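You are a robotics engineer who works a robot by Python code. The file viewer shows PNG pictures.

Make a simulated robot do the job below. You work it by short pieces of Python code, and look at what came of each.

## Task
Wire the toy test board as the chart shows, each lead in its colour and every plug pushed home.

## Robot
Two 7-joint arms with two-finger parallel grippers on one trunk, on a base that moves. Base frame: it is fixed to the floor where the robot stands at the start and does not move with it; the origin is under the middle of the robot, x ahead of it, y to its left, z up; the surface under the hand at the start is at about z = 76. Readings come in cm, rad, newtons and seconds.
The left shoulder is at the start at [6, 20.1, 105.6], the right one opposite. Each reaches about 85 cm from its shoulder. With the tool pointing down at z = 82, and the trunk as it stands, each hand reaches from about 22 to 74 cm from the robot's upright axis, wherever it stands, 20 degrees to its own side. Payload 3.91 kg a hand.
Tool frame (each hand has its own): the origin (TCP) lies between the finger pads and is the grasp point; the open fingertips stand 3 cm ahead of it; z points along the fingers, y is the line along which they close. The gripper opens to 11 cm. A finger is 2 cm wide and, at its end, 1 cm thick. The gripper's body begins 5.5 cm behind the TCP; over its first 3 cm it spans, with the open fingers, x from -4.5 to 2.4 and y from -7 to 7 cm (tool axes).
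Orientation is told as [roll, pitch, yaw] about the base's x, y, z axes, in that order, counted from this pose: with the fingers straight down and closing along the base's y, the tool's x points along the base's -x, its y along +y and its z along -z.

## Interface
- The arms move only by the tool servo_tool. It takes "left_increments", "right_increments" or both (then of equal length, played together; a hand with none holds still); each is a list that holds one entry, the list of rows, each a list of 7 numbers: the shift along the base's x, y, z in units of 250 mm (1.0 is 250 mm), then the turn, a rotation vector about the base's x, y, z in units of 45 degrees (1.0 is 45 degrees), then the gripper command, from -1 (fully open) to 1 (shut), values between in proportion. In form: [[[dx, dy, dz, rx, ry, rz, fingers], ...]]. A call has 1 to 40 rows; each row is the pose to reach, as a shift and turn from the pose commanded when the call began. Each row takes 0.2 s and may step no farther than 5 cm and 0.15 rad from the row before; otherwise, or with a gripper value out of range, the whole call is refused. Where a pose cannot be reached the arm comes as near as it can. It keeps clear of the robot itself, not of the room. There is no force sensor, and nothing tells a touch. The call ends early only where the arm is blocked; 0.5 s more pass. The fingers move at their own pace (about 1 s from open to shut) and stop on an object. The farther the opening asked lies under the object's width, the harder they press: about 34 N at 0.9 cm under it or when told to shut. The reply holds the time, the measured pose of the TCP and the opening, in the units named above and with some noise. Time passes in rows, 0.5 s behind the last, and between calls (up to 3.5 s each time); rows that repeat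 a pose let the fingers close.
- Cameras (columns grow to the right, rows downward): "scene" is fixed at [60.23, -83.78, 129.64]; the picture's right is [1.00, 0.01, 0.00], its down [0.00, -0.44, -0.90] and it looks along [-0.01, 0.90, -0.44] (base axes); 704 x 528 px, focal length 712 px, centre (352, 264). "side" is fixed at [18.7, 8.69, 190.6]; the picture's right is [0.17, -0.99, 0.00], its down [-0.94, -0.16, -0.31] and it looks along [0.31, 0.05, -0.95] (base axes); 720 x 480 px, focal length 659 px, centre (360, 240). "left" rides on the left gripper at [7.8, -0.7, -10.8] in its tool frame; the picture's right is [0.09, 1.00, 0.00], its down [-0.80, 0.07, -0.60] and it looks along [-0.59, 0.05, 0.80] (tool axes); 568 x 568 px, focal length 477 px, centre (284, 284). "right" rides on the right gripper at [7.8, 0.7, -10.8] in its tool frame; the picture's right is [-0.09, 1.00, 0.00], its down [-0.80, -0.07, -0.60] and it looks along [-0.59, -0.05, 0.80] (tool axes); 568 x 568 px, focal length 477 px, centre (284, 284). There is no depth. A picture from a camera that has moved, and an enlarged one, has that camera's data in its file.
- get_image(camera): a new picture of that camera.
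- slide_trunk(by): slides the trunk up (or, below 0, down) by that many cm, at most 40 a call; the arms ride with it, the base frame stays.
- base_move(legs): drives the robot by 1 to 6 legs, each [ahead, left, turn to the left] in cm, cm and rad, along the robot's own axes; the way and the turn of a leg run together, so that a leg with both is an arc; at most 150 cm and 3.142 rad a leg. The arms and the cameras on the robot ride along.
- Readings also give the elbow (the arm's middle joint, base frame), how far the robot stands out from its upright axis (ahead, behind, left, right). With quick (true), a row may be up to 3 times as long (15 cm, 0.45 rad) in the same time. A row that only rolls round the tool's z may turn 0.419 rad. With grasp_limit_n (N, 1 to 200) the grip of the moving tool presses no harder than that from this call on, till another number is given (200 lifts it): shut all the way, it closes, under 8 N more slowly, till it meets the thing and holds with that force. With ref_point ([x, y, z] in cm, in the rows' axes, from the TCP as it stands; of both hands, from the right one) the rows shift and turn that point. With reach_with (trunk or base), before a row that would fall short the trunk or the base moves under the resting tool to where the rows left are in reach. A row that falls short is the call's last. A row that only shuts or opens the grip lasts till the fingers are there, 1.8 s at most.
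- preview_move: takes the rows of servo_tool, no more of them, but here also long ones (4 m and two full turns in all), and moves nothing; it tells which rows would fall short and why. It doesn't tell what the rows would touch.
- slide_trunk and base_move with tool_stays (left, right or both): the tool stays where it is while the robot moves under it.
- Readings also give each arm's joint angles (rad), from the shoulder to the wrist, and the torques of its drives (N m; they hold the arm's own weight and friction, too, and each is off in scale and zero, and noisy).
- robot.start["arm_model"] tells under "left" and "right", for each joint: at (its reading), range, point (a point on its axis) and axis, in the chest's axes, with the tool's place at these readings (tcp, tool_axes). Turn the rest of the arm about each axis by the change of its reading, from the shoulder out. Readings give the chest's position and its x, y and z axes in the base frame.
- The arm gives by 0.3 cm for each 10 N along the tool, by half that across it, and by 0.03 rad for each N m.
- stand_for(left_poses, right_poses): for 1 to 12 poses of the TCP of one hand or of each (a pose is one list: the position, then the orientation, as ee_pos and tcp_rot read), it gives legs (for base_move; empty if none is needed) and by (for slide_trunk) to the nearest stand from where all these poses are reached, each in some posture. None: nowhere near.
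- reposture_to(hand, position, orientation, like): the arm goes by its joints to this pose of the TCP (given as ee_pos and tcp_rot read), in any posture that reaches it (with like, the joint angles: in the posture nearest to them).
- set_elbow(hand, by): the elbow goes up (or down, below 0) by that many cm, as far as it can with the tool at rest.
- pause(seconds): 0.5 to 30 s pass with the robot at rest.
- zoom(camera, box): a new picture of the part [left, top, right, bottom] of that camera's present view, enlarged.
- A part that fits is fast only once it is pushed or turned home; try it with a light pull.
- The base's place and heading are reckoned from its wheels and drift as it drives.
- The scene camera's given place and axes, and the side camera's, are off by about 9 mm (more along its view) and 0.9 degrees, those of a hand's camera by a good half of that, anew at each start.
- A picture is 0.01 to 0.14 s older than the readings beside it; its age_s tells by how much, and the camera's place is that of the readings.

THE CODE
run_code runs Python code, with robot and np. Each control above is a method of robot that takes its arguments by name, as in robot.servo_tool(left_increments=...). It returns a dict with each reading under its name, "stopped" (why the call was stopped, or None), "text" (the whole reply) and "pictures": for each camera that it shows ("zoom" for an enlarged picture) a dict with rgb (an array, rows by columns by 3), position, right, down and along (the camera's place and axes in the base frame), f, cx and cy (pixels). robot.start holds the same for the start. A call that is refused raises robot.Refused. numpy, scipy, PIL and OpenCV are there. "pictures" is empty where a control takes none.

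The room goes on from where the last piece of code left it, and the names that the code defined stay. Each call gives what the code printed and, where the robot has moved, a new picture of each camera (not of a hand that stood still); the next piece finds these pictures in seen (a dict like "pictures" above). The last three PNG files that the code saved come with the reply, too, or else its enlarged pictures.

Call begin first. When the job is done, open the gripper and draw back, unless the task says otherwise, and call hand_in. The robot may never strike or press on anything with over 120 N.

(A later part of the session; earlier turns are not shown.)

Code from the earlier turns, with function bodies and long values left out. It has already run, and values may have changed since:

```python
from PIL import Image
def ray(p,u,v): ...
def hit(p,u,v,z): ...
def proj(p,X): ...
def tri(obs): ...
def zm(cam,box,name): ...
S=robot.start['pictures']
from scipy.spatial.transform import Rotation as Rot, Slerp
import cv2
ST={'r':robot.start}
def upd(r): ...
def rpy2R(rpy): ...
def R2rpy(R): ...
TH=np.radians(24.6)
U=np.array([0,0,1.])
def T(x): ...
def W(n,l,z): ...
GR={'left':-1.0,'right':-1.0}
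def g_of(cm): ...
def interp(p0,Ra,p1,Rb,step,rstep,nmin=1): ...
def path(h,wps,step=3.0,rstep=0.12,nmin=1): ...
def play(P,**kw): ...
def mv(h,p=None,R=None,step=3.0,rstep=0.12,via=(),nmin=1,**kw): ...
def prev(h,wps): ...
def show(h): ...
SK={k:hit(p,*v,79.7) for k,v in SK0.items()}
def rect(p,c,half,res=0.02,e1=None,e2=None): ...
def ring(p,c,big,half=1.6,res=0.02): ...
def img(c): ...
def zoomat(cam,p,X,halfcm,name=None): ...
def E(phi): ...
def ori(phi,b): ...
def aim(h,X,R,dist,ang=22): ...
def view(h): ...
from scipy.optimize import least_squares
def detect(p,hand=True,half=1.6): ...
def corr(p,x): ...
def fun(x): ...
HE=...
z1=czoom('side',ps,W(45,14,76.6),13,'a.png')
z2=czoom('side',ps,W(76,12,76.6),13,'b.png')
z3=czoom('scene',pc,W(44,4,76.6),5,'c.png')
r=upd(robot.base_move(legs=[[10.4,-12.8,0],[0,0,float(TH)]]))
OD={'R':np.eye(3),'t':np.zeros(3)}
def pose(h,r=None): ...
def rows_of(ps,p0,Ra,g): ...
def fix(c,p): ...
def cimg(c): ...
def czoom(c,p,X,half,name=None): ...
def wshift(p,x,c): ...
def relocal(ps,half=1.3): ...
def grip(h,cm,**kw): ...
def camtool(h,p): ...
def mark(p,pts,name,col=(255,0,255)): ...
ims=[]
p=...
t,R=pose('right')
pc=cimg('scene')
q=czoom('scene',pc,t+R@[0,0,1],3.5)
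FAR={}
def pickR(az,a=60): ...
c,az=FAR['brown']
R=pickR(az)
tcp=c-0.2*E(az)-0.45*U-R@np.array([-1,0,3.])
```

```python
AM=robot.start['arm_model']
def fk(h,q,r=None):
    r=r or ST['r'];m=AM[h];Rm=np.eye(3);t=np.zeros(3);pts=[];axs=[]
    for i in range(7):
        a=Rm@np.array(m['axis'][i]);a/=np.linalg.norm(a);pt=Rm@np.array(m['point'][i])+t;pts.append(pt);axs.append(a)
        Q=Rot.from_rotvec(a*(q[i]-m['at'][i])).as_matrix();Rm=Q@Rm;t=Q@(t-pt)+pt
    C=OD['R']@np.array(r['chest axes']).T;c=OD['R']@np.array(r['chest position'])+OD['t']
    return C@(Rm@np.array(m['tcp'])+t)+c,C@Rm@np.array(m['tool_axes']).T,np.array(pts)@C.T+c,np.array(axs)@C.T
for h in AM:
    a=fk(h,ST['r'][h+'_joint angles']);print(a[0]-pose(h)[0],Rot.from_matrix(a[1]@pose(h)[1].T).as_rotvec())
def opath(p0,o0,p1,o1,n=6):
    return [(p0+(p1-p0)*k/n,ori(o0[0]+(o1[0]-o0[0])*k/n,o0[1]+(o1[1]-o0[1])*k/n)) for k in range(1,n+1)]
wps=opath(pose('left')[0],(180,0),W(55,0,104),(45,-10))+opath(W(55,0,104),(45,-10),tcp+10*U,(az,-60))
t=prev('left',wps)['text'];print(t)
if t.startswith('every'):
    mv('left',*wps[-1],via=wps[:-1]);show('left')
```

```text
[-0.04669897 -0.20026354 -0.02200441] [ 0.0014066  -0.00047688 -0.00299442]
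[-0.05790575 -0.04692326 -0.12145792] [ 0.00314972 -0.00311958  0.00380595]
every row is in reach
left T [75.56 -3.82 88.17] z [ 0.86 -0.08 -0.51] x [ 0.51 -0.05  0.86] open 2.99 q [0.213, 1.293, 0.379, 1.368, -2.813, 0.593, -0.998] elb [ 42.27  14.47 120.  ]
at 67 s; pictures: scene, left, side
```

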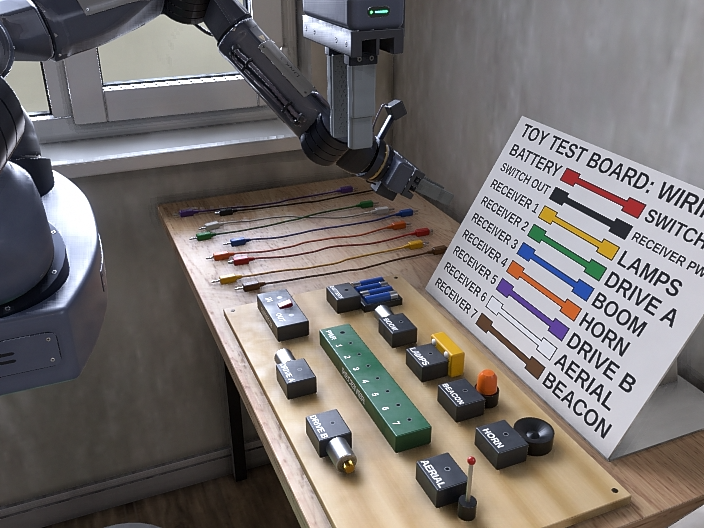

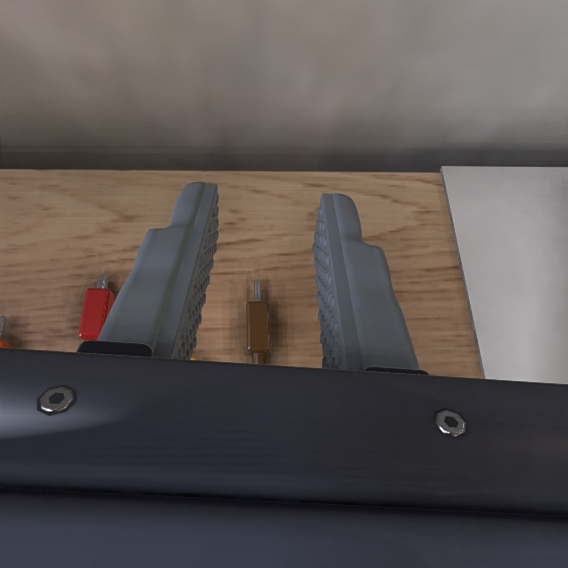

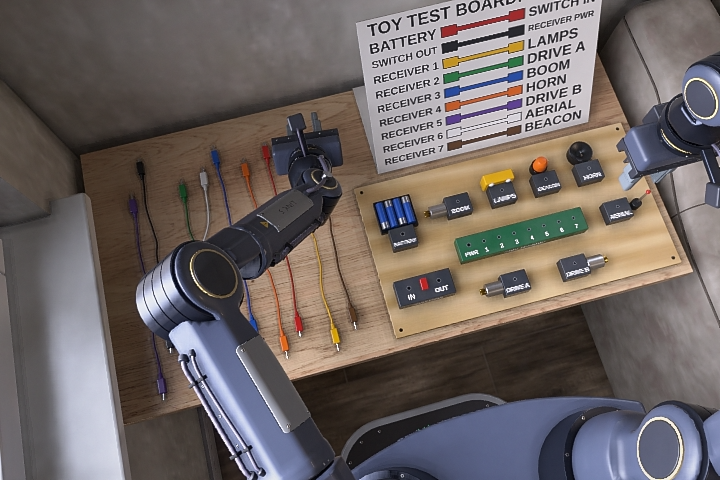

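```python
def settle(h,p,R,tol=0.05,n=3):
    for i in range(n):
        a,A=pose(h)
        if np.linalg.norm(a-p)<tol and Rot.from_matrix(R@A.T).magnitude()<0.006: break
        mv(h,p,R,nmin=2)
    a,A=pose(h);return T(a-p),round(Rot.from_matrix(R@A.T).magnitude(),4)
def grid(im,xs,ys,res,name=None,step=0.5):
    im=im.copy();H,Wd=im.shape[:2]
    for k in np.arange(-10,10.01,step):
        u=int(round((Wd-1)/2+k/res));v=int(round((H-1)/2+k/res));l=10 if abs(k-round(k))<1e-6 else 5
        cv2.line(im,(u,0),(u,l),(0,255,255),1);cv2.line(im,(0,v),(l,v),(0,255,255),1)
    return im
mv('left',tcp+3*U,R,step=2);print(settle('left',tcp+3*U,R))
p=cimg('left');q=czoom('left',p,c,3.2,'a.png');qa=q
pc=cimg('scene');qb=czoom('scene',pc,c+W(-4,0,2),7,'b.png')
im,X=rect(q,c,3,0.01,e1=-E(az+90),e2=-E(az));Image.fromarray(grid(im,0,0,0.01)).save('c.png');show('left')
```

```text
time: 68.1
left_ee_pos: [70.51, 28.28, 85.47]
left_tcp_rot: [-0.003, 1.041, -2.807]
left_opening: 2.99
left_joint angles: [0.422, 1.477, 0.712, 1.321, -2.859, 0.672, -1.353]
left_joint torques: [-9.37, -14.44, 5.81, -1.54, -0.92, 0.16, 0.05]
left_elbow: [29.42, 33.59, 112.01]
left hand out of reach, approached as far as the arm can: row 2 (row 2: joint 5 at its end (1 is at the shoulder); short by 0.5 cm and 0.0 rad)
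right_ee_pos: [58.42, -20.9, 114.09]
right_tcp_rot: [-0.005, -0.001, 0.433]
right_opening: 3.04
right_joint angles: [0.398, 0.145, 0.447, 1.803, -0.44, 1.253, 0.194]
right_joint torques: [-1.88, -9.55, 2.72, -5.49, -0.17, -0.06, 0.13]
right_elbow: [34.11, -38.39, 144.42]
left joints allow a turn about the tool's z of: [1.745, -4.712]
trunk travel left (down, up): [-57.9, 1.1]
robot x, y, heading: [10.3, -12.67, 0.437]
stands out: [74.8, 28.7, 42.3, 40.1]
chest position: [10.76, -12.38, 113.48]
chest axes: [[0.907, 0.4212, -0.0019], [-0.4212, 0.907, 0.0], [0.0017, 0.0008, 1.0]]
Traceback (most recent call last):
  File "code16", line 13, in <module>
    mv('left',tcp+3*U,R,step=2);print(settle('left',tcp+3*U,R))
    ~~^^^^^^^^^^^^^^^^^^^^^^^^^
  File "code4", line 30, in mv
    return play({h:path(h,list(via)+[(p,R)],step,rstep,nmin)},**kw)
  File "code4", line 27, in play
    print(r['text']); raise RuntimeError('move fell short %s'%bad)
                      ^^^^^^^^^^^^^^^^^^^^^^^^^^^^^^^^^^^^^^^^^^^^
RuntimeError: move fell short ['left']
at 68 s; pictures: scene, left, side
```

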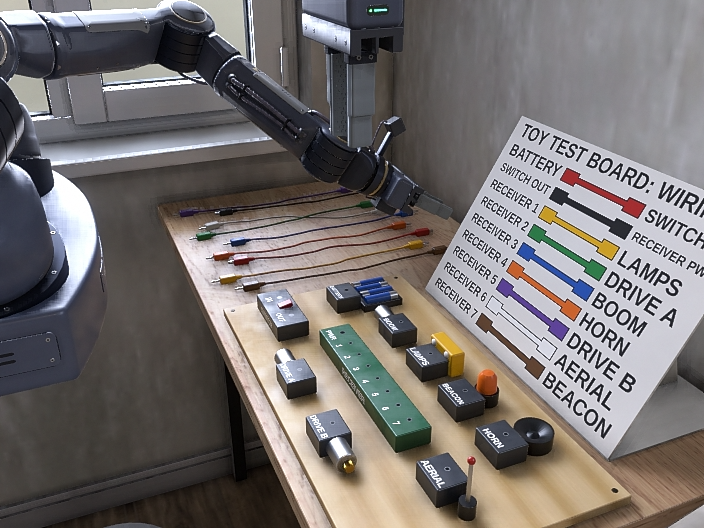

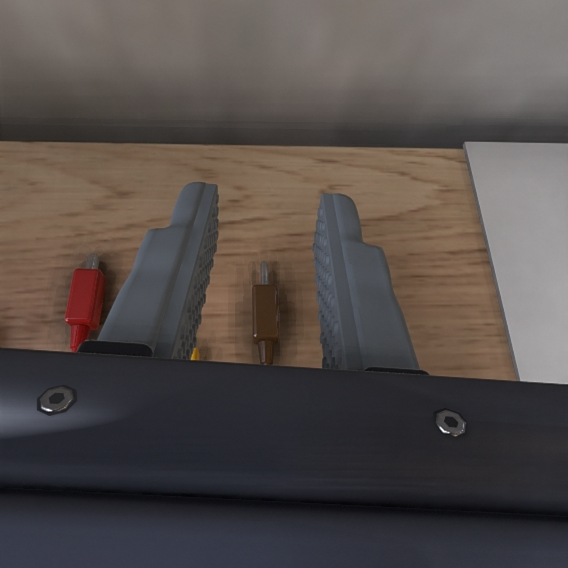

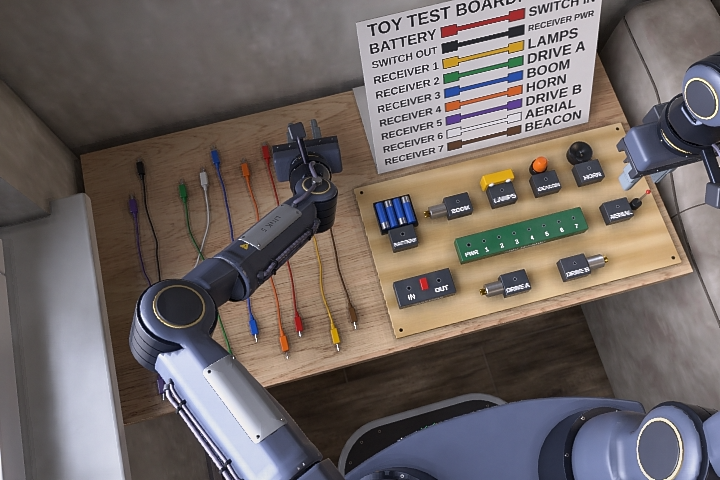

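```python
def ik(h,p,R,q0,it=80,elb=None):
    q=np.array(q0,float);lo,hi=np.array(AM[h]['range']).T
    for i in range(it):
        t,Q,pts,ax=fk(h,q);e=np.r_[(p-t)/30,Rot.from_matrix(R@Q.T).as_rotvec()]
        if np.linalg.norm(e)<1e-3: break
        J=np.r_[np.cross(ax,t-pts).T/30,ax.T];dq=J.T@np.linalg.solve(J@J.T+0.002*np.eye(6),e)
        q=np.clip(q+dq*min(1,0.3/np.abs(dq).max()),lo+.03,hi-.03)
    return q.round(2),round(float(np.linalg.norm(e)),3),T(pts[3])
NEAR={}
for k,a,b in [('purple',(75,423),(68,375)),('black',(97,278),(90,233)),('green',(305,347),(294,302)),('white',(223,320),(207,277)),('blue',(370,233),(362,187)),('orange',(468,285),(459,238)),('red',(514,222),(506,177))]:
    A,B=hit(z1,*a,77.0),hit(z1,*b,77.0);d=T(A-B);NEAR[k]=((A+B)/2-0.5*U,np.degrees(np.arctan2(d[1],d[0]))%360)
NEAR['yellow']=(W(40.5,0.4,76.5),176);NEAR['brown']=(W(43.5,-3.8,76.5),176)
def pick_pose(c,az,a=60):
    R=pickR(az,a);return c-0.2*E(az)-0.45*U-R@np.array([-1,0,3.]),R
for k in FAR:
    print(k,T(NEAR[k][0]),round(NEAR[k][1]),'near',ik('left',*pick_pose(*NEAR[k]),[0.2,1.2,0.3,1.0,-0.5,1.7,0.5])[:2],'far',ik('left',*pick_pose(*FAR[k]),[0.2,1.3,0.2,1.3,0.3,-0.6,2.2])[:2])
mv('left',W(66,-2,98),R)
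wps=opath(pose('left')[0],(az,-60),W(55,0,104),(45,-10))+opath(W(55,0,104),(45,-10),W(42,-2,100),(176,-10))
t1,R1=pick_pose(*NEAR['brown'])
print(prev('left',wps+[(t1+8*U,R1),(t1,R1)])['text']);show('left')
```

```text
purple [40.8  30.56 76.5 ] 178 near (array([ 0.6 ,  1.52,  0.1 ,  0.61, -0.81,  1.88, -0.26]), 0.001) far (array([ 1.05,  1.59,  1.03,  0.96, -1.05,  0.06,  2.52]), 0.0)
black [48.  28.1 76.5] 179 near (array([ 0.5 ,  1.93, -0.16,  0.06, -0.64,  1.98, -0.56]), 0.4) far (array([ 0.8 ,  1.71,  1.16,  0.57, -0.8 ,  0.2 ,  2.2 ]), 0.001)
green [41.43 18.13 76.5 ] 182 near (array([ 0.48,  1.48,  0.18,  0.88, -0.66,  1.81,  0.07]), 0.0) far (array([ 0.8 ,  1.42,  0.55,  1.16, -0.62, -0.28,  2.56]), 0.0)
white [43.99 22.21 76.5 ] 189 near (array([ 0.52,  1.58,  0.16,  0.53, -0.64,  1.97, -0.05]), 0.0) far (array([ 0.69,  1.43,  0.48,  1.16, -0.47, -0.33,  2.51]), 0.0)
blue [46.51 13.38 76.5 ] 177 near (array([ 0.33,  1.63,  0.2 ,  0.59, -0.66,  1.96,  0.02]), 0.0) far (array([ 0.56,  1.5 ,  0.46,  1.  , -0.32, -0.29,  2.45]), 0.0)
orange [42.39  8.91 76.5 ] 178 near (array([ 0.32,  1.53,  0.22,  0.94, -0.61,  1.78,  0.21]), 0.0) far (array([ 0.51,  1.43,  0.36,  1.25, -0.21, -0.51,  2.44]), 0.0)
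red [45.    5.71 76.5 ] 176 near (array([ 0.24,  1.61,  0.24,  0.77, -0.59,  1.87,  0.2 ]), 0.0) far (array([ 0.4 ,  1.49,  0.35,  1.14, -0.12, -0.47,  2.4 ]), 0.0)
yellow [40.5  0.4 76.5] 176 near (array([ 0.21,  1.56,  0.27,  1.04, -0.54,  1.71,  0.36]), 0.0) far (array([ 0.34,  1.47,  0.32,  1.31, -0.03, -0.64,  2.38]), 0.0)
brown [43.5 -3.8 76.5] 176 near (array([ 0.11,  1.66,  0.3 ,  0.82, -0.51,  1.82,  0.37]), 0.0) far (array([ 0.23,  1.53,  0.31,  1.17,  0.1 , -0.6 ,  2.33]), 0.001)
left hand would fall short: row 18, 19, 20, 21, 22 (row 18: joint 5, 7 at its end (1 is at the shoulder); short by 0.1 cm and 0.384 rad; another posture of the arm reaches the last pose; with reach_with the robot looks for a place from which the rows are in reach)
left T [65.94 -2.13 98.12] z [ 0.86 -0.08 -0.5 ] x [ 0.5  -0.04  0.86] open 2.99 q [0.524, 1.075, 0.817, 1.869, -2.658, 0.871, -1.339] elb [ 36.19  23.81 123.49]
at 70 s; pictures: scene, left, side
```

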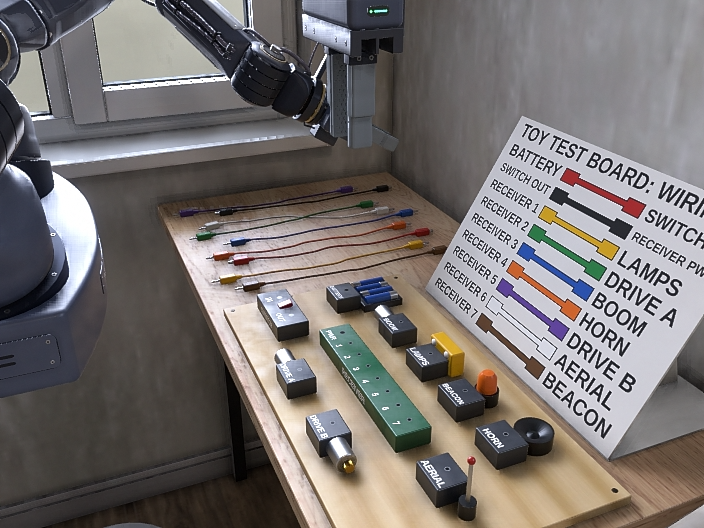

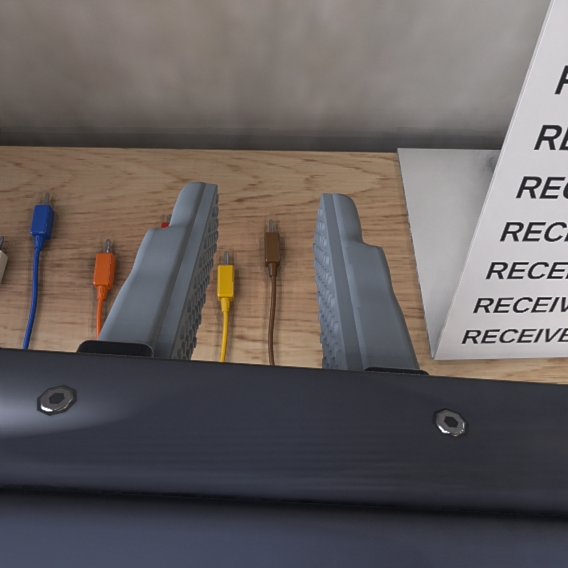

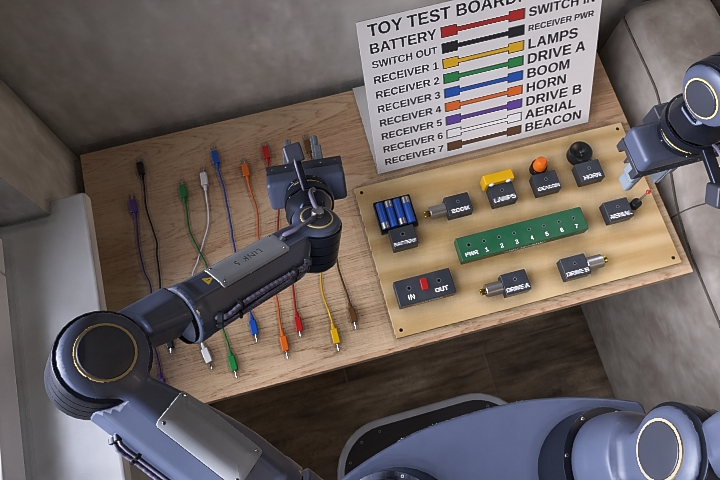

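```python
def repost(h,p,R,like=None):
    po=OD['R'].T@(p-OD['t']);kw={} if like is None else {'like':[float(x) for x in like]}
    return upd(robot.reposture_to(hand=h,position=[float(x) for x in po],orientation=[float(x) for x in R2rpy(OD['R'].T@R)],**kw))
wps=opath(pose('left')[0],(az,-60),W(54,0,108),(45,-10))
print(prev('left',wps)['text'])
mv('left',*wps[-1],via=wps[:-1]);show('left')
q,e,el=ik('left',W(45,0,105),ori(176,0),[0,0.4,0.3,1.8,-0.4,1.2,0.6]);print(q,e,el)
r=repost('left',W(45,0,105),ori(176,0),q);show('left')
wps=opath(pose('left')[0],(176,0),t1+8*U,(176,-60))
print(prev('left',wps+[(t1,R1)])['text'])
```

```text
every row is in reach
left T [5.3980e+01 1.0000e-02 1.0792e+02] z [ 0.13  0.13 -0.98] x [0.7  0.7  0.18] open 2.99 q [0.408, 0.791, 1.063, 1.653, -1.162, 1.447, -1.426] elb [ 32.2   21.72 132.54]
[ 0.    0.41  0.29  1.93 -0.55  0.99  0.54] 0.0 [ 23.61  14.97 142.6 ]
left T [ 4.5110e+01 -8.0000e-02  1.0493e+02] z [-0.  0. -1.] x [-1.    0.07  0.  ] open 2.99 q [0.01, 0.414, 0.307, 1.93, -0.557, 0.997, 0.553] elb [ 23.78  15.35 142.66]
every row is in reach
at 75 s; pictures: scene, left, side
```

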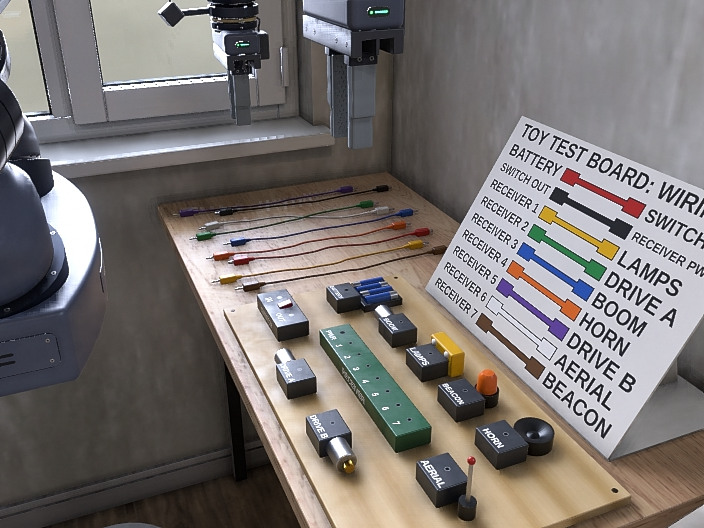

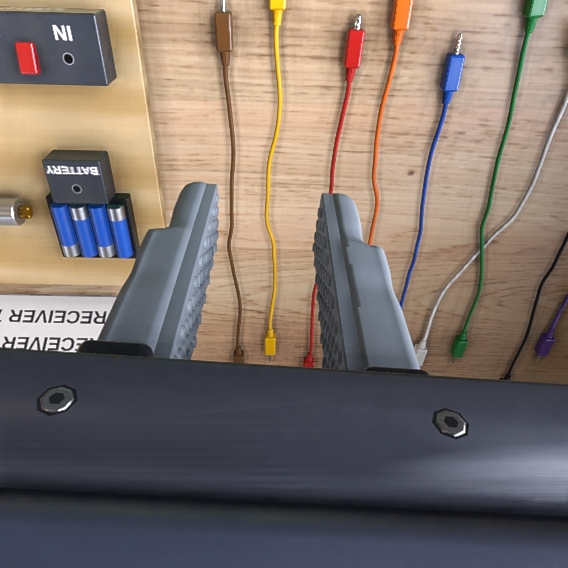

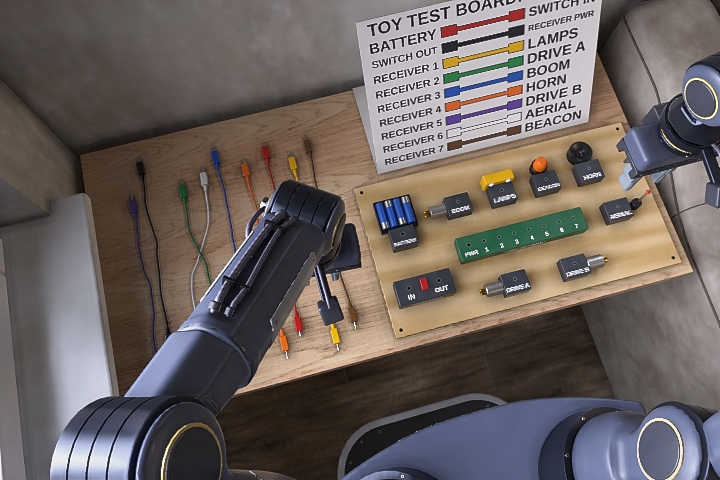

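```python
p=fix('left',seen['left']);print(T(hit(p,224,32,77.0)),T(hit(p,356,49,77.0)))
c=hit(p,224,32,77.0)-0.5*U;az=176
t1,R1=pick_pose(c,az)
wps=opath(pose('left')[0],(176,0),t1+8*U,(176,-60))
mv('left',t1+4*U,R1,via=wps,step=2.5);print(settle('left',t1+4*U,R1));show('left')
p=cimg('left');qa=czoom('left',p,c,3.2)
pc=cimg('scene');qb=czoom('scene',pc,c,3,'a.png');qc=czoom('scene',pc,c+W(8,0,4),10,'b.png')
im,X=rect(qa,c,2.83,0.01,e1=-E(az+90),e2=-E(az));Image.fromarray(np.hstack([qa['rgb'][:567],grid(im,0,0,0.01)])).save('c.png')
```

```text
[43.86 -3.63 77.  ] [44.78  5.96 77.  ]
(array([ 0.01, -0.04,  0.09]), 0.0038)
left T [46.16 -3.83 82.51] z [-0.86  0.06 -0.5 ] x [-0.5   0.04  0.87] open 2.99 q [0.037, 1.538, 0.162, 0.925, -0.347, 1.798, 0.325] elb [ 44.06   5.97 113.99]
at 80 s; pictures: scene, left, side, a.png, b.png, c.png
```

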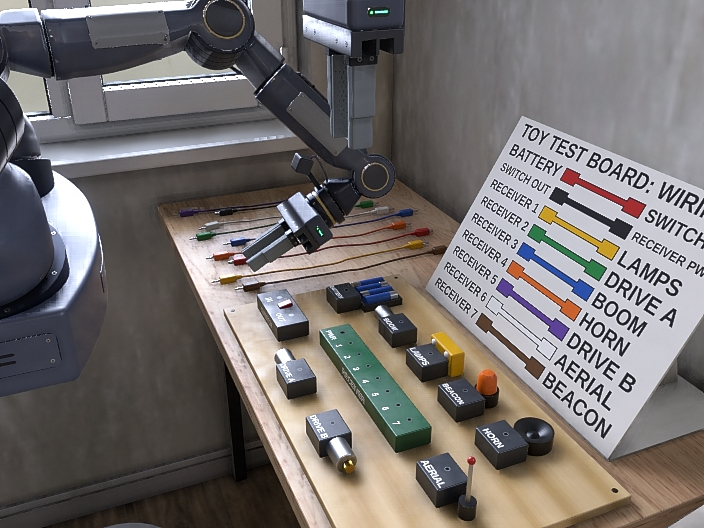

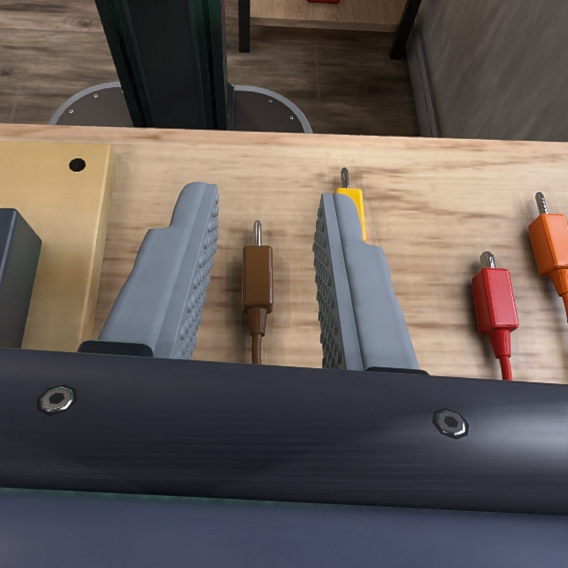

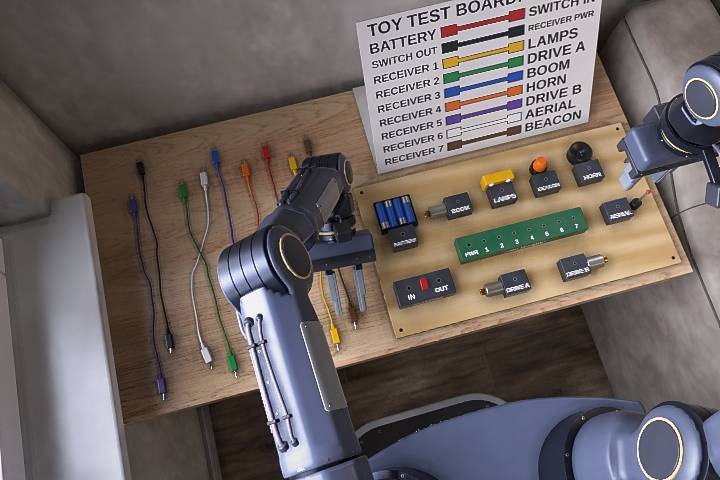

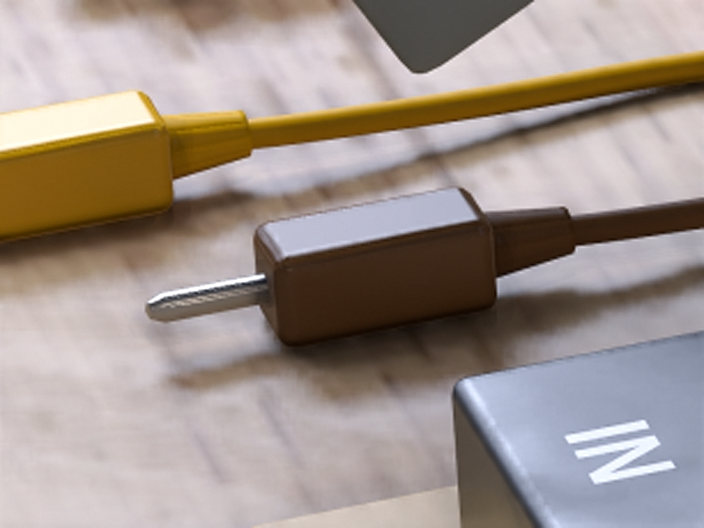

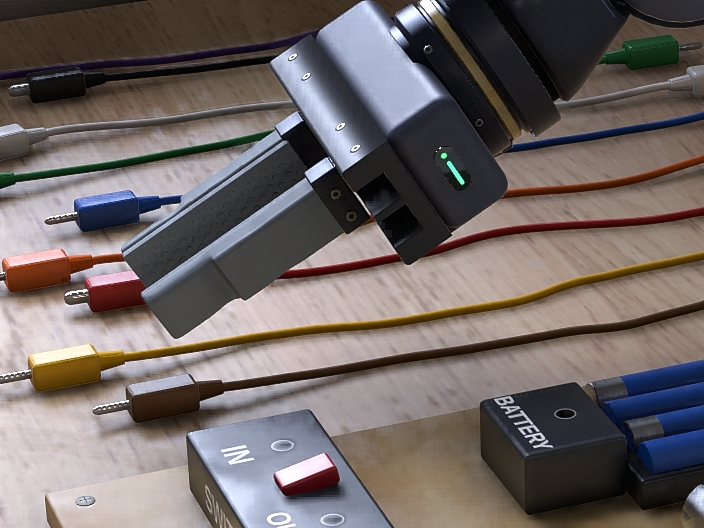

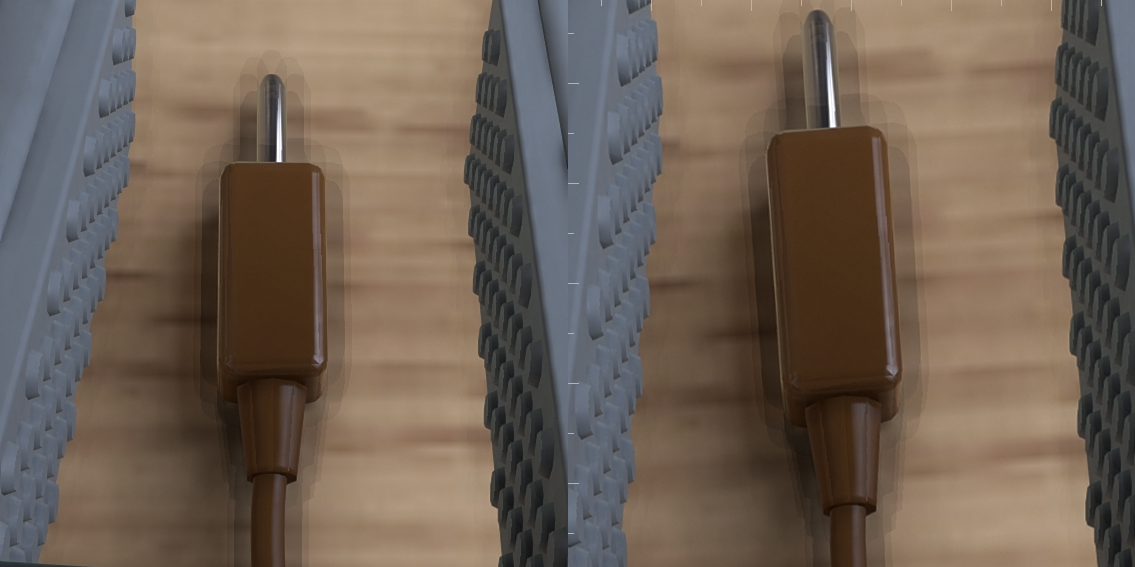

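```python
DIM=dict(Lb=2.6,Wb=1.1,Lp=1.4,rp=0.155,Lo=1.0,r1=0.38,r2=0.26)
def fib(n):
    i=np.arange(n)+.5;z=1-2*i/n;a=np.pi*(1+5**.5)*i;return np.c_[np.sqrt(1-z*z)*np.cos(a),np.sqrt(1-z*z)*np.sin(a),z]
SPH=fib(60);CI=np.c_[np.zeros(24),np.cos(np.arange(24)*np.pi/12),np.sin(np.arange(24)*np.pi/12)]
def parts(D):
    # plug frame: origin body centre, x along pin, z = w (camera side)
    rr=0.12;h=np.array([D['Lb']/2,D['Wb']/2,D['Wb']/2])-rr
    body=np.concatenate([SPH*rr+h*np.array([a,b,c]) for a in(-1,1) for b in(-1,1) for c in(-1,1)])
    x=np.array([1.,0,0]);f=D['Lb']/2
    pin=np.concatenate([CI*D['rp']+x*f,CI*D['rp']+x*(f+D['Lp']-0.2),CI*(D['rp']-0.1)+x*(f+D['Lp'])])
    boot=np.concatenate([CI*D['r1']-x*f,CI*D['r2']-x*(f+D['Lo'])])
    return [body,pin,boot]
def hullidx(uv): return cv2.convexHull(uv.astype('f4'),returnPoints=False).ravel()
def fingers(h,r=None):
    t,R=pose(h,r);o=(r or ST['r'])[h+'_opening']/2;out=[]
    for s in(-1,1):
        out.append(np.array([t+R@[x,s*y,z] for x in(-1.08,1.08) for y in(o-0.03,o+0.9) for z in(3.05,-5.5)]))
        out.append(np.array([t+R@[x,s*y,z] for x in(-1.15,1.15) for y in(o-0.03,o+1.5) for z in(0.3,-5.5)]))
    return out
def samples(p,c,Q,D,occ=(),sp=5):
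    PP=parts(D);UV=[proj(p,P@Q.T+c) for P in PP];HI=[hullidx(u) for u in UV];H=[u[i].astype('f4') for u,i in zip(UV,HI)]
    OH=[cv2.convexHull(proj(p,o).astype('f4')) for o in occ];out=[];Ht,Wd=p['rgb'].shape[:2]
    for k in range(3):
        u=UV[k];I=HI[k];cen=u.mean(0);acc=0
        for a,b in zip(I,np.roll(I,-1)):
            d=u[b]-u[a];l=np.linalg.norm(d)
            if l<1e-6: continue
            n=np.array([d[1],-d[0]])/l
            if n@(u[a]-cen)<0:n=-n
            while acc<l:
                f=acc/l;x=u[a]+d*f;acc+=sp;xt=(float(x[0]),float(x[1]))
                if not(8<x[0]<Wd-8 and 8<x[1]<Ht-8): continue
                if any(cv2.pointPolygonTest(H[j],xt,True)>-2 for j in range(3) if j!=k): continue
                if any(cv2.pointPolygonTest(o,xt,True)>-2 for o in OH): continue
                out.append((k,a,b,f,n,x))
            acc-=l
    return out
def edges(p,sm,K):
    if 'lab' not in p: p['lab']=cv2.GaussianBlur(cv2.cvtColor(p['rgb'].astype('f4')/255,cv2.COLOR_RGB2Lab),(0,0),1.0)*np.array([1,1.5,1.5],'f4')
    X=np.array([s[5] for s in sm]);Nn=np.array([s[4] for s in sm]);a=np.arange(-K-1,K+1.01,0.5);Tn=np.c_[-Nn[:,1],Nn[:,0]];pr=0
    for o in(-1.5,0,1.5):
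        G=X[:,None]+a[None,:,None]*Nn[:,None]+o*Tn[:,None]-0.5
        pr=pr+cv2.remap(p['lab'],G[...,0].astype('f4'),G[...,1].astype('f4'),cv2.INTER_LINEAR,borderMode=cv2.BORDER_REPLICATE)/3
    g=np.linalg.norm(pr[:,4:]-pr[:,:-4],axis=2);a=a[2:-2];gw=np.sqrt(g)*np.exp(-a**2/(2*(K*0.9)**2))
    pk=np.zeros_like(gw,bool);pk[:,1:-1]=(g[:,1:-1]>=g[:,2:])&(g[:,1:-1]>=g[:,:-2]);j=(gw*pk).argmax(1)
    return X+a[j][:,None]*Nn,np.clip(g[np.arange(len(j)),j]/8,0,1)*pk.any(1)
def fitplug(views,c,Q,D,sig=(0.5,0.5,0.5,0.2,0.2,0.2),Ks=(0.3,0.2,0.12,0.06,0.04),dims=(),occs=None,voff=0.0):
    c0,Q0=np.array(c,float),Q;x=np.zeros(6+len(dims)+3*len(views));sig=np.array(sig);occs=occs or [()]*len(views);nd=len(dims)
    def un(x):
        DD=dict(D)
        for i,k in enumerate(dims): DD[k]=D[k]+x[6+i]
        off=x[6+nd:].reshape(-1,3).copy()*(voff>0);off[0]=0
        return c0+Q0@x[:3],Q0@Rot.from_rotvec(x[3:6]).as_matrix(),DD,off
    for Kc in Ks:
        c,Q,DD,off=un(x);dat=[]
        for p,oc,o in zip(views,occs,off):
            sc=p['f']/((c-p['position'])@p['along']);sm=samples(p,c+o,Q,DD,oc,sp=max(3,0.06*sc));E_,w=edges(p,sm,max(3,int(Kc*sc)))
            dat.append((p,np.array([s[:3] for s in sm]),np.array([s[3] for s in sm])[:,None],np.array([s[4] for s in sm]),E_,w,sc))
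        def f(x):
            c,Q,DD,off=un(x);PP=parts(DD);st=np.cumsum([0]+[len(P) for P in PP]);A=np.concatenate(PP);res=[]
            for (p,I,fr,Nn,E_,w,sc),o in zip(dat,off):
                Y=A[st[I[:,0]]+I[:,1]]*(1-fr)+A[st[I[:,0]]+I[:,2]]*fr
                res.append(((proj(p,Y@Q.T+c+o)-E_)*Nn).sum(1)/sc*w/(Kc/5))
            return np.concatenate(res+[np.tile(x[:6]/sig/3,9),x[6:6+nd]/0.3,np.tile(x[6+nd:]/(voff or 1)/3,9)])
        s=least_squares(f,x,loss='cauchy',max_nfev=25);x=s.x
    c,Q,DD,off=un(x);i=0;q=[]
    for d in dat: n=len(d[1]);q.append(round(float(np.mean((np.abs(s.fun[i:i+n])*Kc/5<0.02)&(d[5]>0.4))),2));i+=n
    return c,Q,DD,off,q
def overlay(p,c,Q,D,occ=(),col=(0,255,255)):
    im=p['rgb'].copy()
    for s in samples(p,c,Q,D,occ,sp=7): cv2.circle(im,(int((s[5][0]-.5)*16),int((s[5][1]-.5)*16)),14,col,-1,cv2.LINE_AA,4)
    return im
def montage(ims,name,Ht=440):
    Image.fromarray(np.hstack([cv2.resize(i,(int(i.shape[1]*Ht/i.shape[0]),Ht),interpolation=cv2.INTER_AREA) for i in ims])).save(name)
def flat(az): return np.array([E(az),E(az+90),U]).T
tip,res=tri([(qa,272,74),(qb,146,311)]);print(T(tip),res)
c1,Q1,D1,off,ql=fitplug([qa,qb],tip-2.7*E(180),flat(180),DIM,dims=list(DIM),voff=0.1)
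print(T(c1),T(Q1.T),{k:round(v,3) for k,v in D1.items()},off,ql)
montage([overlay(qa,c1,Q1,D1),overlay(qb,c1+off[1],Q1,D1)],'a.png')
```

```text
[41.26 -3.82 76.61] [array([-3. ,  6.2]), array([-6.4, -3.2])]
[43.84 -3.81 76.55] [[-1.    0.01  0.01]
 [-0.01 -0.98 -0.18]
 [ 0.01 -0.18  0.98]] {'Lb': np.float64(2.571), 'Wb': np.float64(1.055), 'Lp': np.float64(1.379), 'rp': np.float64(0.063), 'Lo': np.float64(1.026), 'r1': np.float64(0.394), 'r2': np.float64(0.278)} [[0.         0.         0.        ]
 [0.16355568 0.0256854  0.03973692]] [0.74, 0.89]
at 80 s; pictures: a.png
```

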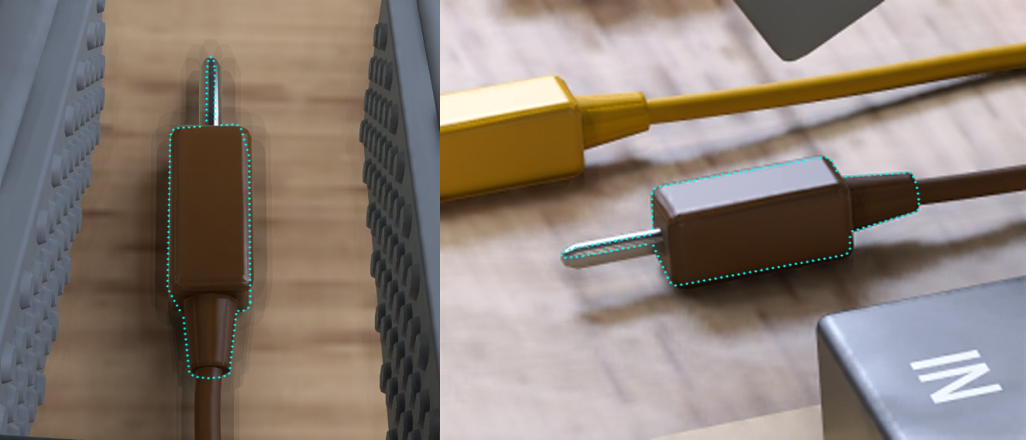

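```python
def prep(p,wl=0.25):
    f=cv2.GaussianBlur(p['rgb'].astype('f4'),(0,0),1.2)+12;lg=np.log(f)
    p['lab']=np.dstack([lg.mean(2)*40*wl,(lg[...,0]-lg[...,1])*70,(lg[...,1]-lg[...,2])*70]).astype('f4');return p
DIM=dict(Lb=2.6,Wb=1.1,Lp=1.4,rp=0.15,Lo=1.0,r1=0.39,r2=0.27)
prep(qa);prep(qb)
c1,Q1,D1,off,ql=fitplug([qa,qb],c1,flat(180),DIM,sig=(.5,.5,.5,.002,.01,.2),dims=['Lb','Wb','Lp','Lo','r1','r2'],voff=0.1,Ks=(0.2,0.12,0.06,0.04,0.04))
print(T(c1),T(Q1.T),{k:round(float(v),3) for k,v in D1.items()},off,ql)
montage([overlay(qa,c1,Q1,D1),overlay(qb,c1+off[1],Q1,D1)],'a.png')
```

```text
[43.78 -3.81 76.41] [[-1. -0. -0.]
 [ 0. -1. -0.]
 [-0. -0.  1.]] {'Lb': 2.539, 'Wb': 1.124, 'Lp': 1.416, 'rp': 0.15, 'Lo': 1.03, 'r1': 0.38, 'r2': 0.261} [[0.         0.         0.        ]
 [0.22887249 0.05760333 0.14879403]] [0.87, 0.83]
at 80 s; pictures: a.png
```

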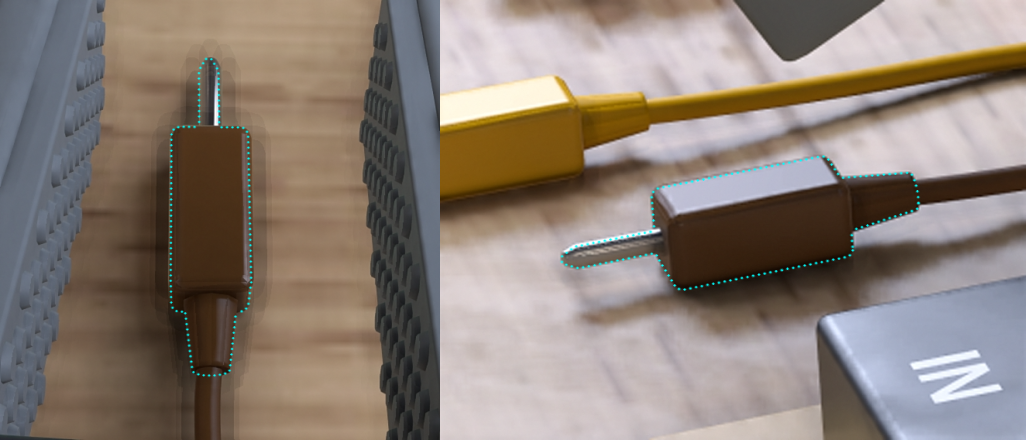

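```python
DIM=dict(Lb=2.56,Wb=1.11,Lp=1.42,rp=0.15,Lo=1.02,r1=0.38,r2=0.26)
c=c1.copy();c[2]=76.55;az=180
def pick_pose(c,az,a=60):
    R=pickR(az,a);return c-0.15*E(az)-0.45*U-R@np.array([-1,0,3.]),R
t1,R1=pick_pose(c,az)
mv('left',t1+1.2*U,R1,step=1.5);print(settle('left',t1+1.2*U,R1))
mv('left',t1,R1,step=0.5);print(T(pose('left')[0]-t1))
p=cimg('left');qa=prep(czoom('left',p,c,3.2))
pc=cimg('scene');qb=czoom('scene',pc,c,3);qc=czoom('scene',pc,c+W(8,0,3),9,'b.png')
c2,Q2,_,_,ql=fitplug([qa],c,flat(az),DIM,sig=(.5,.5,.05,.002,.01,.2),occs=[fingers('left')]);print(T(c2),T(Q2[:,0]),ql)
montage([overlay(qa,c2,Q2,DIM,fingers('left')),qb['rgb']],'a.png')
```

```text
(array([ 0.08, -0.08,  0.  ]), 0.0055)
[-0.07  0.16 -0.03]
[43.4  -3.78 75.7 ] [-1.    0.03  0.01] [0.55]
at 84 s; pictures: scene, left, side, b.png, a.png
```

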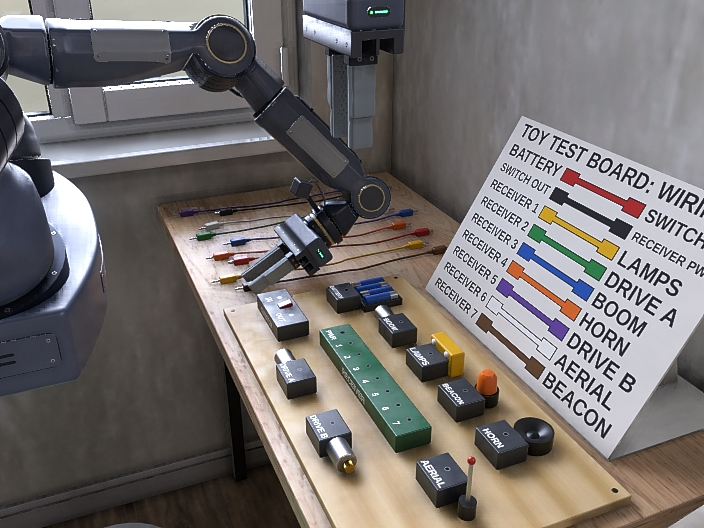

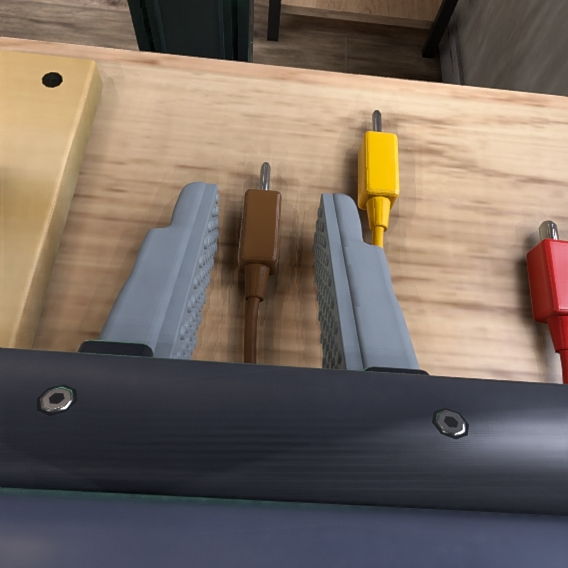

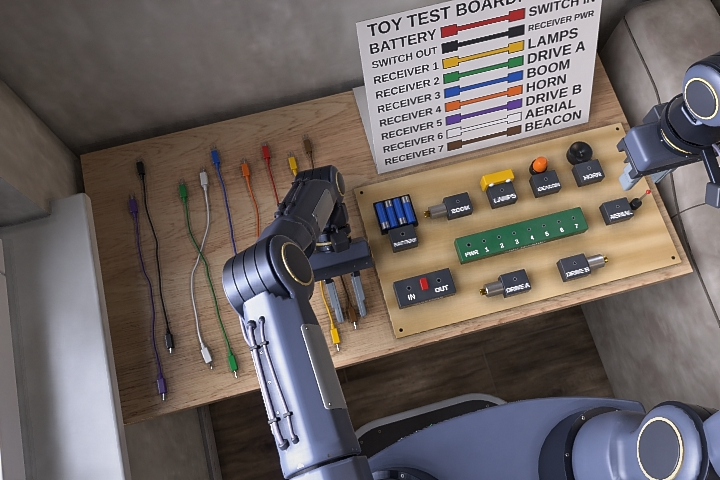

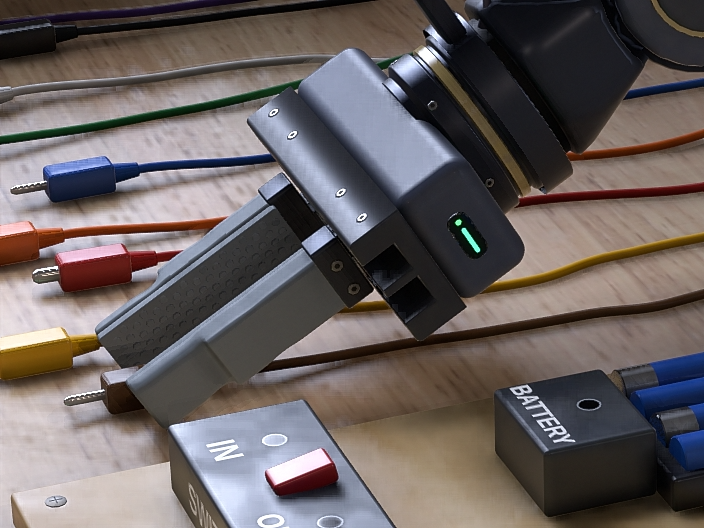

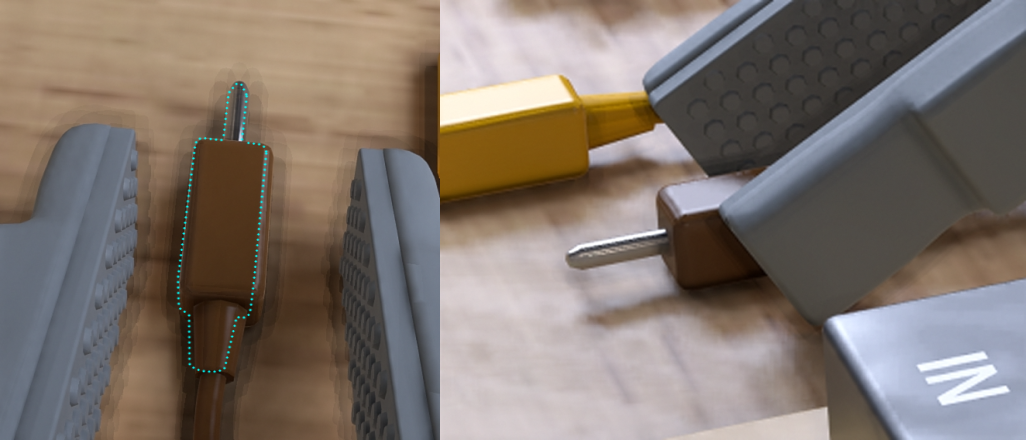

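```python
def fitplug(views,c,Q,D,sig=(0.5,0.5,0.5,0.2,0.2,0.2),Ks=(0.25,0.15,0.1,0.06,0.04),dims=(),occs=None,voff=0.0):
    c0,Q0=np.array(c,float),Q;x=np.zeros(6+len(dims)+3*len(views));sig=np.array(sig);occs=occs or [()]*len(views);nd=len(dims)
    for p in views:
        if 'lab' not in p: prep(p)
    def un(x):
        DD=dict(D)
        for i,k in enumerate(dims): DD[k]=D[k]+x[6+i]
        off=x[6+nd:].reshape(-1,3).copy()*(voff>0);off[0]=0
        return c0+Q0@x[:3],Q0@Rot.from_rotvec(x[3:6]).as_matrix(),DD,off
    for Kc in Ks:
        c,Q,DD,off=un(x);dat=[]
        for p,oc,o in zip(views,occs,off):
            sc=p['f']/((c-p['position'])@p['along']);sm=samples(p,c+o,Q,DD,oc,sp=max(3,0.06*sc));E_,w=edges(p,sm,max(3,int(Kc*sc)))
            dat.append((p,np.array([s[:3] for s in sm]),np.array([s[3] for s in sm])[:,None],np.array([s[4] for s in sm]),E_,w,sc))
        def raw(x):
            c,Q,DD,off=un(x);PP=parts(DD);st=np.cumsum([0]+[len(P) for P in PP]);A=np.concatenate(PP);res=[]
            for (p,I,fr,Nn,E_,w,sc),o in zip(dat,off):
                Y=A[st[I[:,0]]+I[:,1]]*(1-fr)+A[st[I[:,0]]+I[:,2]]*fr
                res.append(((proj(p,Y@Q.T+c+o)-E_)*Nn).sum(1)/sc)
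            return res
        def f(x):
            res=[np.sign(r)*np.sqrt(np.log1p((r/(Kc/3))**2))*d[5]*0.7 for r,d in zip(raw(x),dat)]
            return np.concatenate(res+[x[:6]/sig,x[6:6+nd]/0.3,x[6+nd:]/(voff or 1)])
        s=least_squares(f,x,max_nfev=25);x=s.x
    c,Q,DD,off=un(x)
    return c,Q,DD,off,[round(float(np.mean((np.abs(r)<0.025)&(d[5]>0.3))),2) for r,d in zip(raw(x),dat)]
c2,Q2,_,_,ql=fitplug([qa],c,flat(az),DIM,sig=(.5,.5,.05,.002,.01,.2),occs=[fingers('left')]);print(T(c2),T(Q2[:,0]),ql)
t,R=pose('left');print('in tool before',R.T@(c2-t))
r=grip('left',0);r=upd(robot.pause(seconds=0.5));print(r['left_opening'])
mv('left',t1+3*U,R1,step=1);print(ST['r']['left_opening'])
t,R=pose('left');cT=R1.T@(c-t1);QT=R1.T@flat(az)
p=cimg('left');qa=czoom('left',p,t+R@cT,3.2);pc=cimg('scene');qb=czoom('scene',pc,t+R@cT,3)
c2,Q2,_,off,ql=fitplug([qa,qb],t+R@cT,R@QT,DIM,sig=(.3,.1,.1,.01,.1,.02),occs=[fingers('left')]*2,voff=0.15);print(R.T@(c2-t),cT,R.T@Q2[:,0],off,ql)
montage([overlay(qa,c2,Q2,DIM,fingers('left')),overlay(qb,c2+off[1],Q2,DIM,fingers('left'))],'a.png')
```

```text
[43.97 -3.77 76.51] [-1.    0.06 -0.  ] [0.42]
in tool before [-0.67915297 -0.12553637  2.68790122]
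1.07
1.07
[-0.67241834  0.03299667  2.83601977] [-5.35288568e-01 -2.03287651e-15  2.90490381e+00] [0.55770291 0.01355599 0.82992994] [[ 0.          0.          0.        ]
 [-0.0091283  -0.0632315  -0.10451089]] [0.27, 0.45]
at 87 s; pictures: scene, left, side, a.png
```

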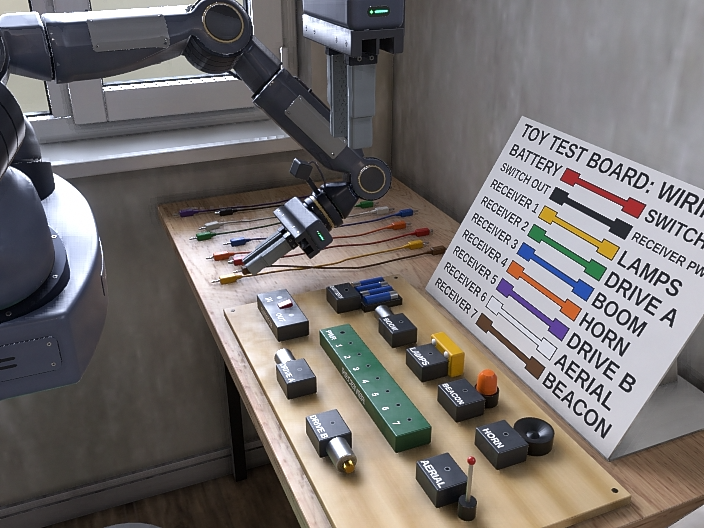

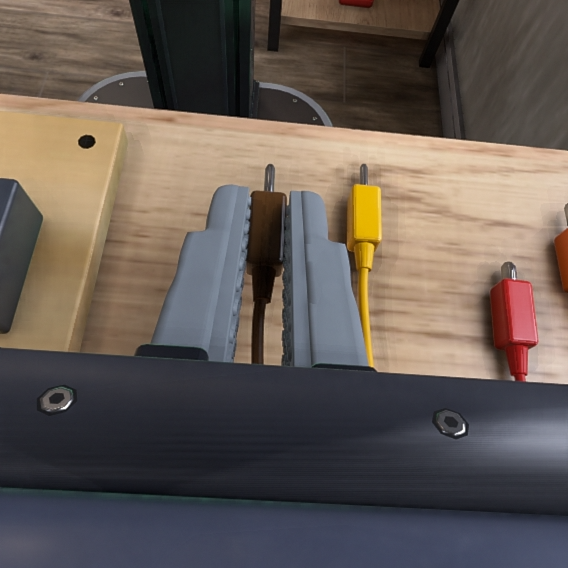

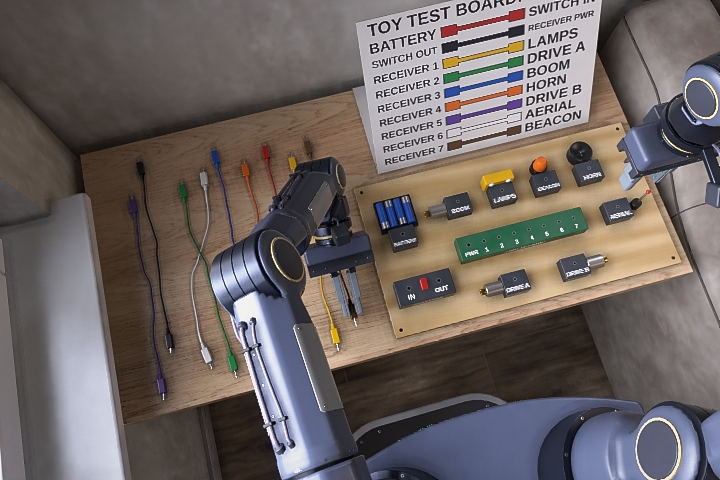

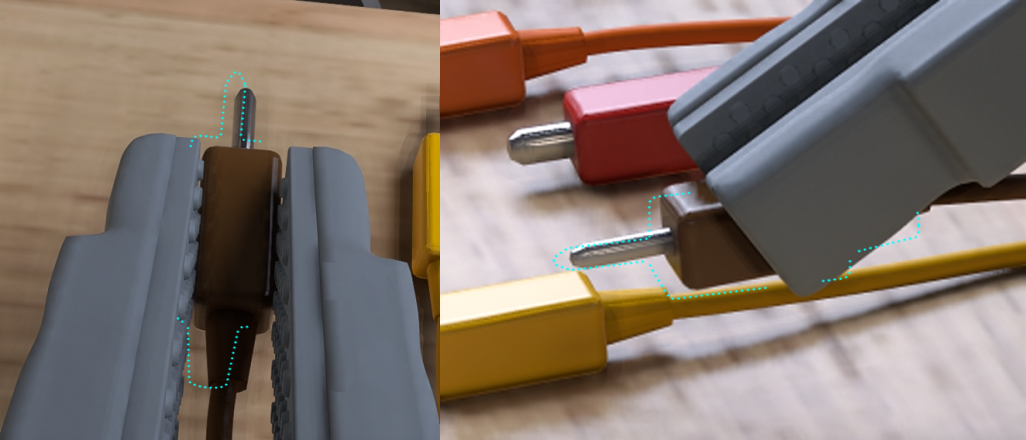

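```python
A=tri([(qa,245*568/440,88*568/440),(qb,(571-440)*1.2,258*1.2)]);B=tri([(qa,243*568/440,148*568/440),(qb,(673-440)*1.2,240*1.2)]);print(R.T@(A[0]-t),A[1])
wps=opath(pose('left')[0],(180,-60),W(48,-3,92),(180,-45),3)+opath(W(48,-3,92),(180,-45),W(50,-2,110),(180,-10),4)+opath(W(50,-2,110),(180,-10),W(50,0,114),(90,-10),4)
print(prev('left',wps)['text'])
mv('left',*wps[-1],via=wps[:-1],step=1.5,rstep=0.08);show('left')
ims=[]
for i in range(3):
    pc=cimg('scene');ims.append(czoom('scene',pc,W(50,-4,102),18)['rgb']);upd(robot.pause(seconds=0.6))
montage(ims,'a.png',360)
```

```text
[0.60505958 0.18969643 4.9949076 ] [array([-2.2,  3.8]), array([-3.9, -2.5])]
every row is in reach
left T [5.0020e+01 6.0000e-02 1.1379e+02] z [-0.    0.17 -0.99] x [0.01 0.99 0.17] open 1.07 q [0.047, 0.492, 0.553, 1.593, -0.712, 1.45, -0.887] elb [ 26.    15.47 141.11]
at 102 s; pictures: scene, left, side, a.png
```

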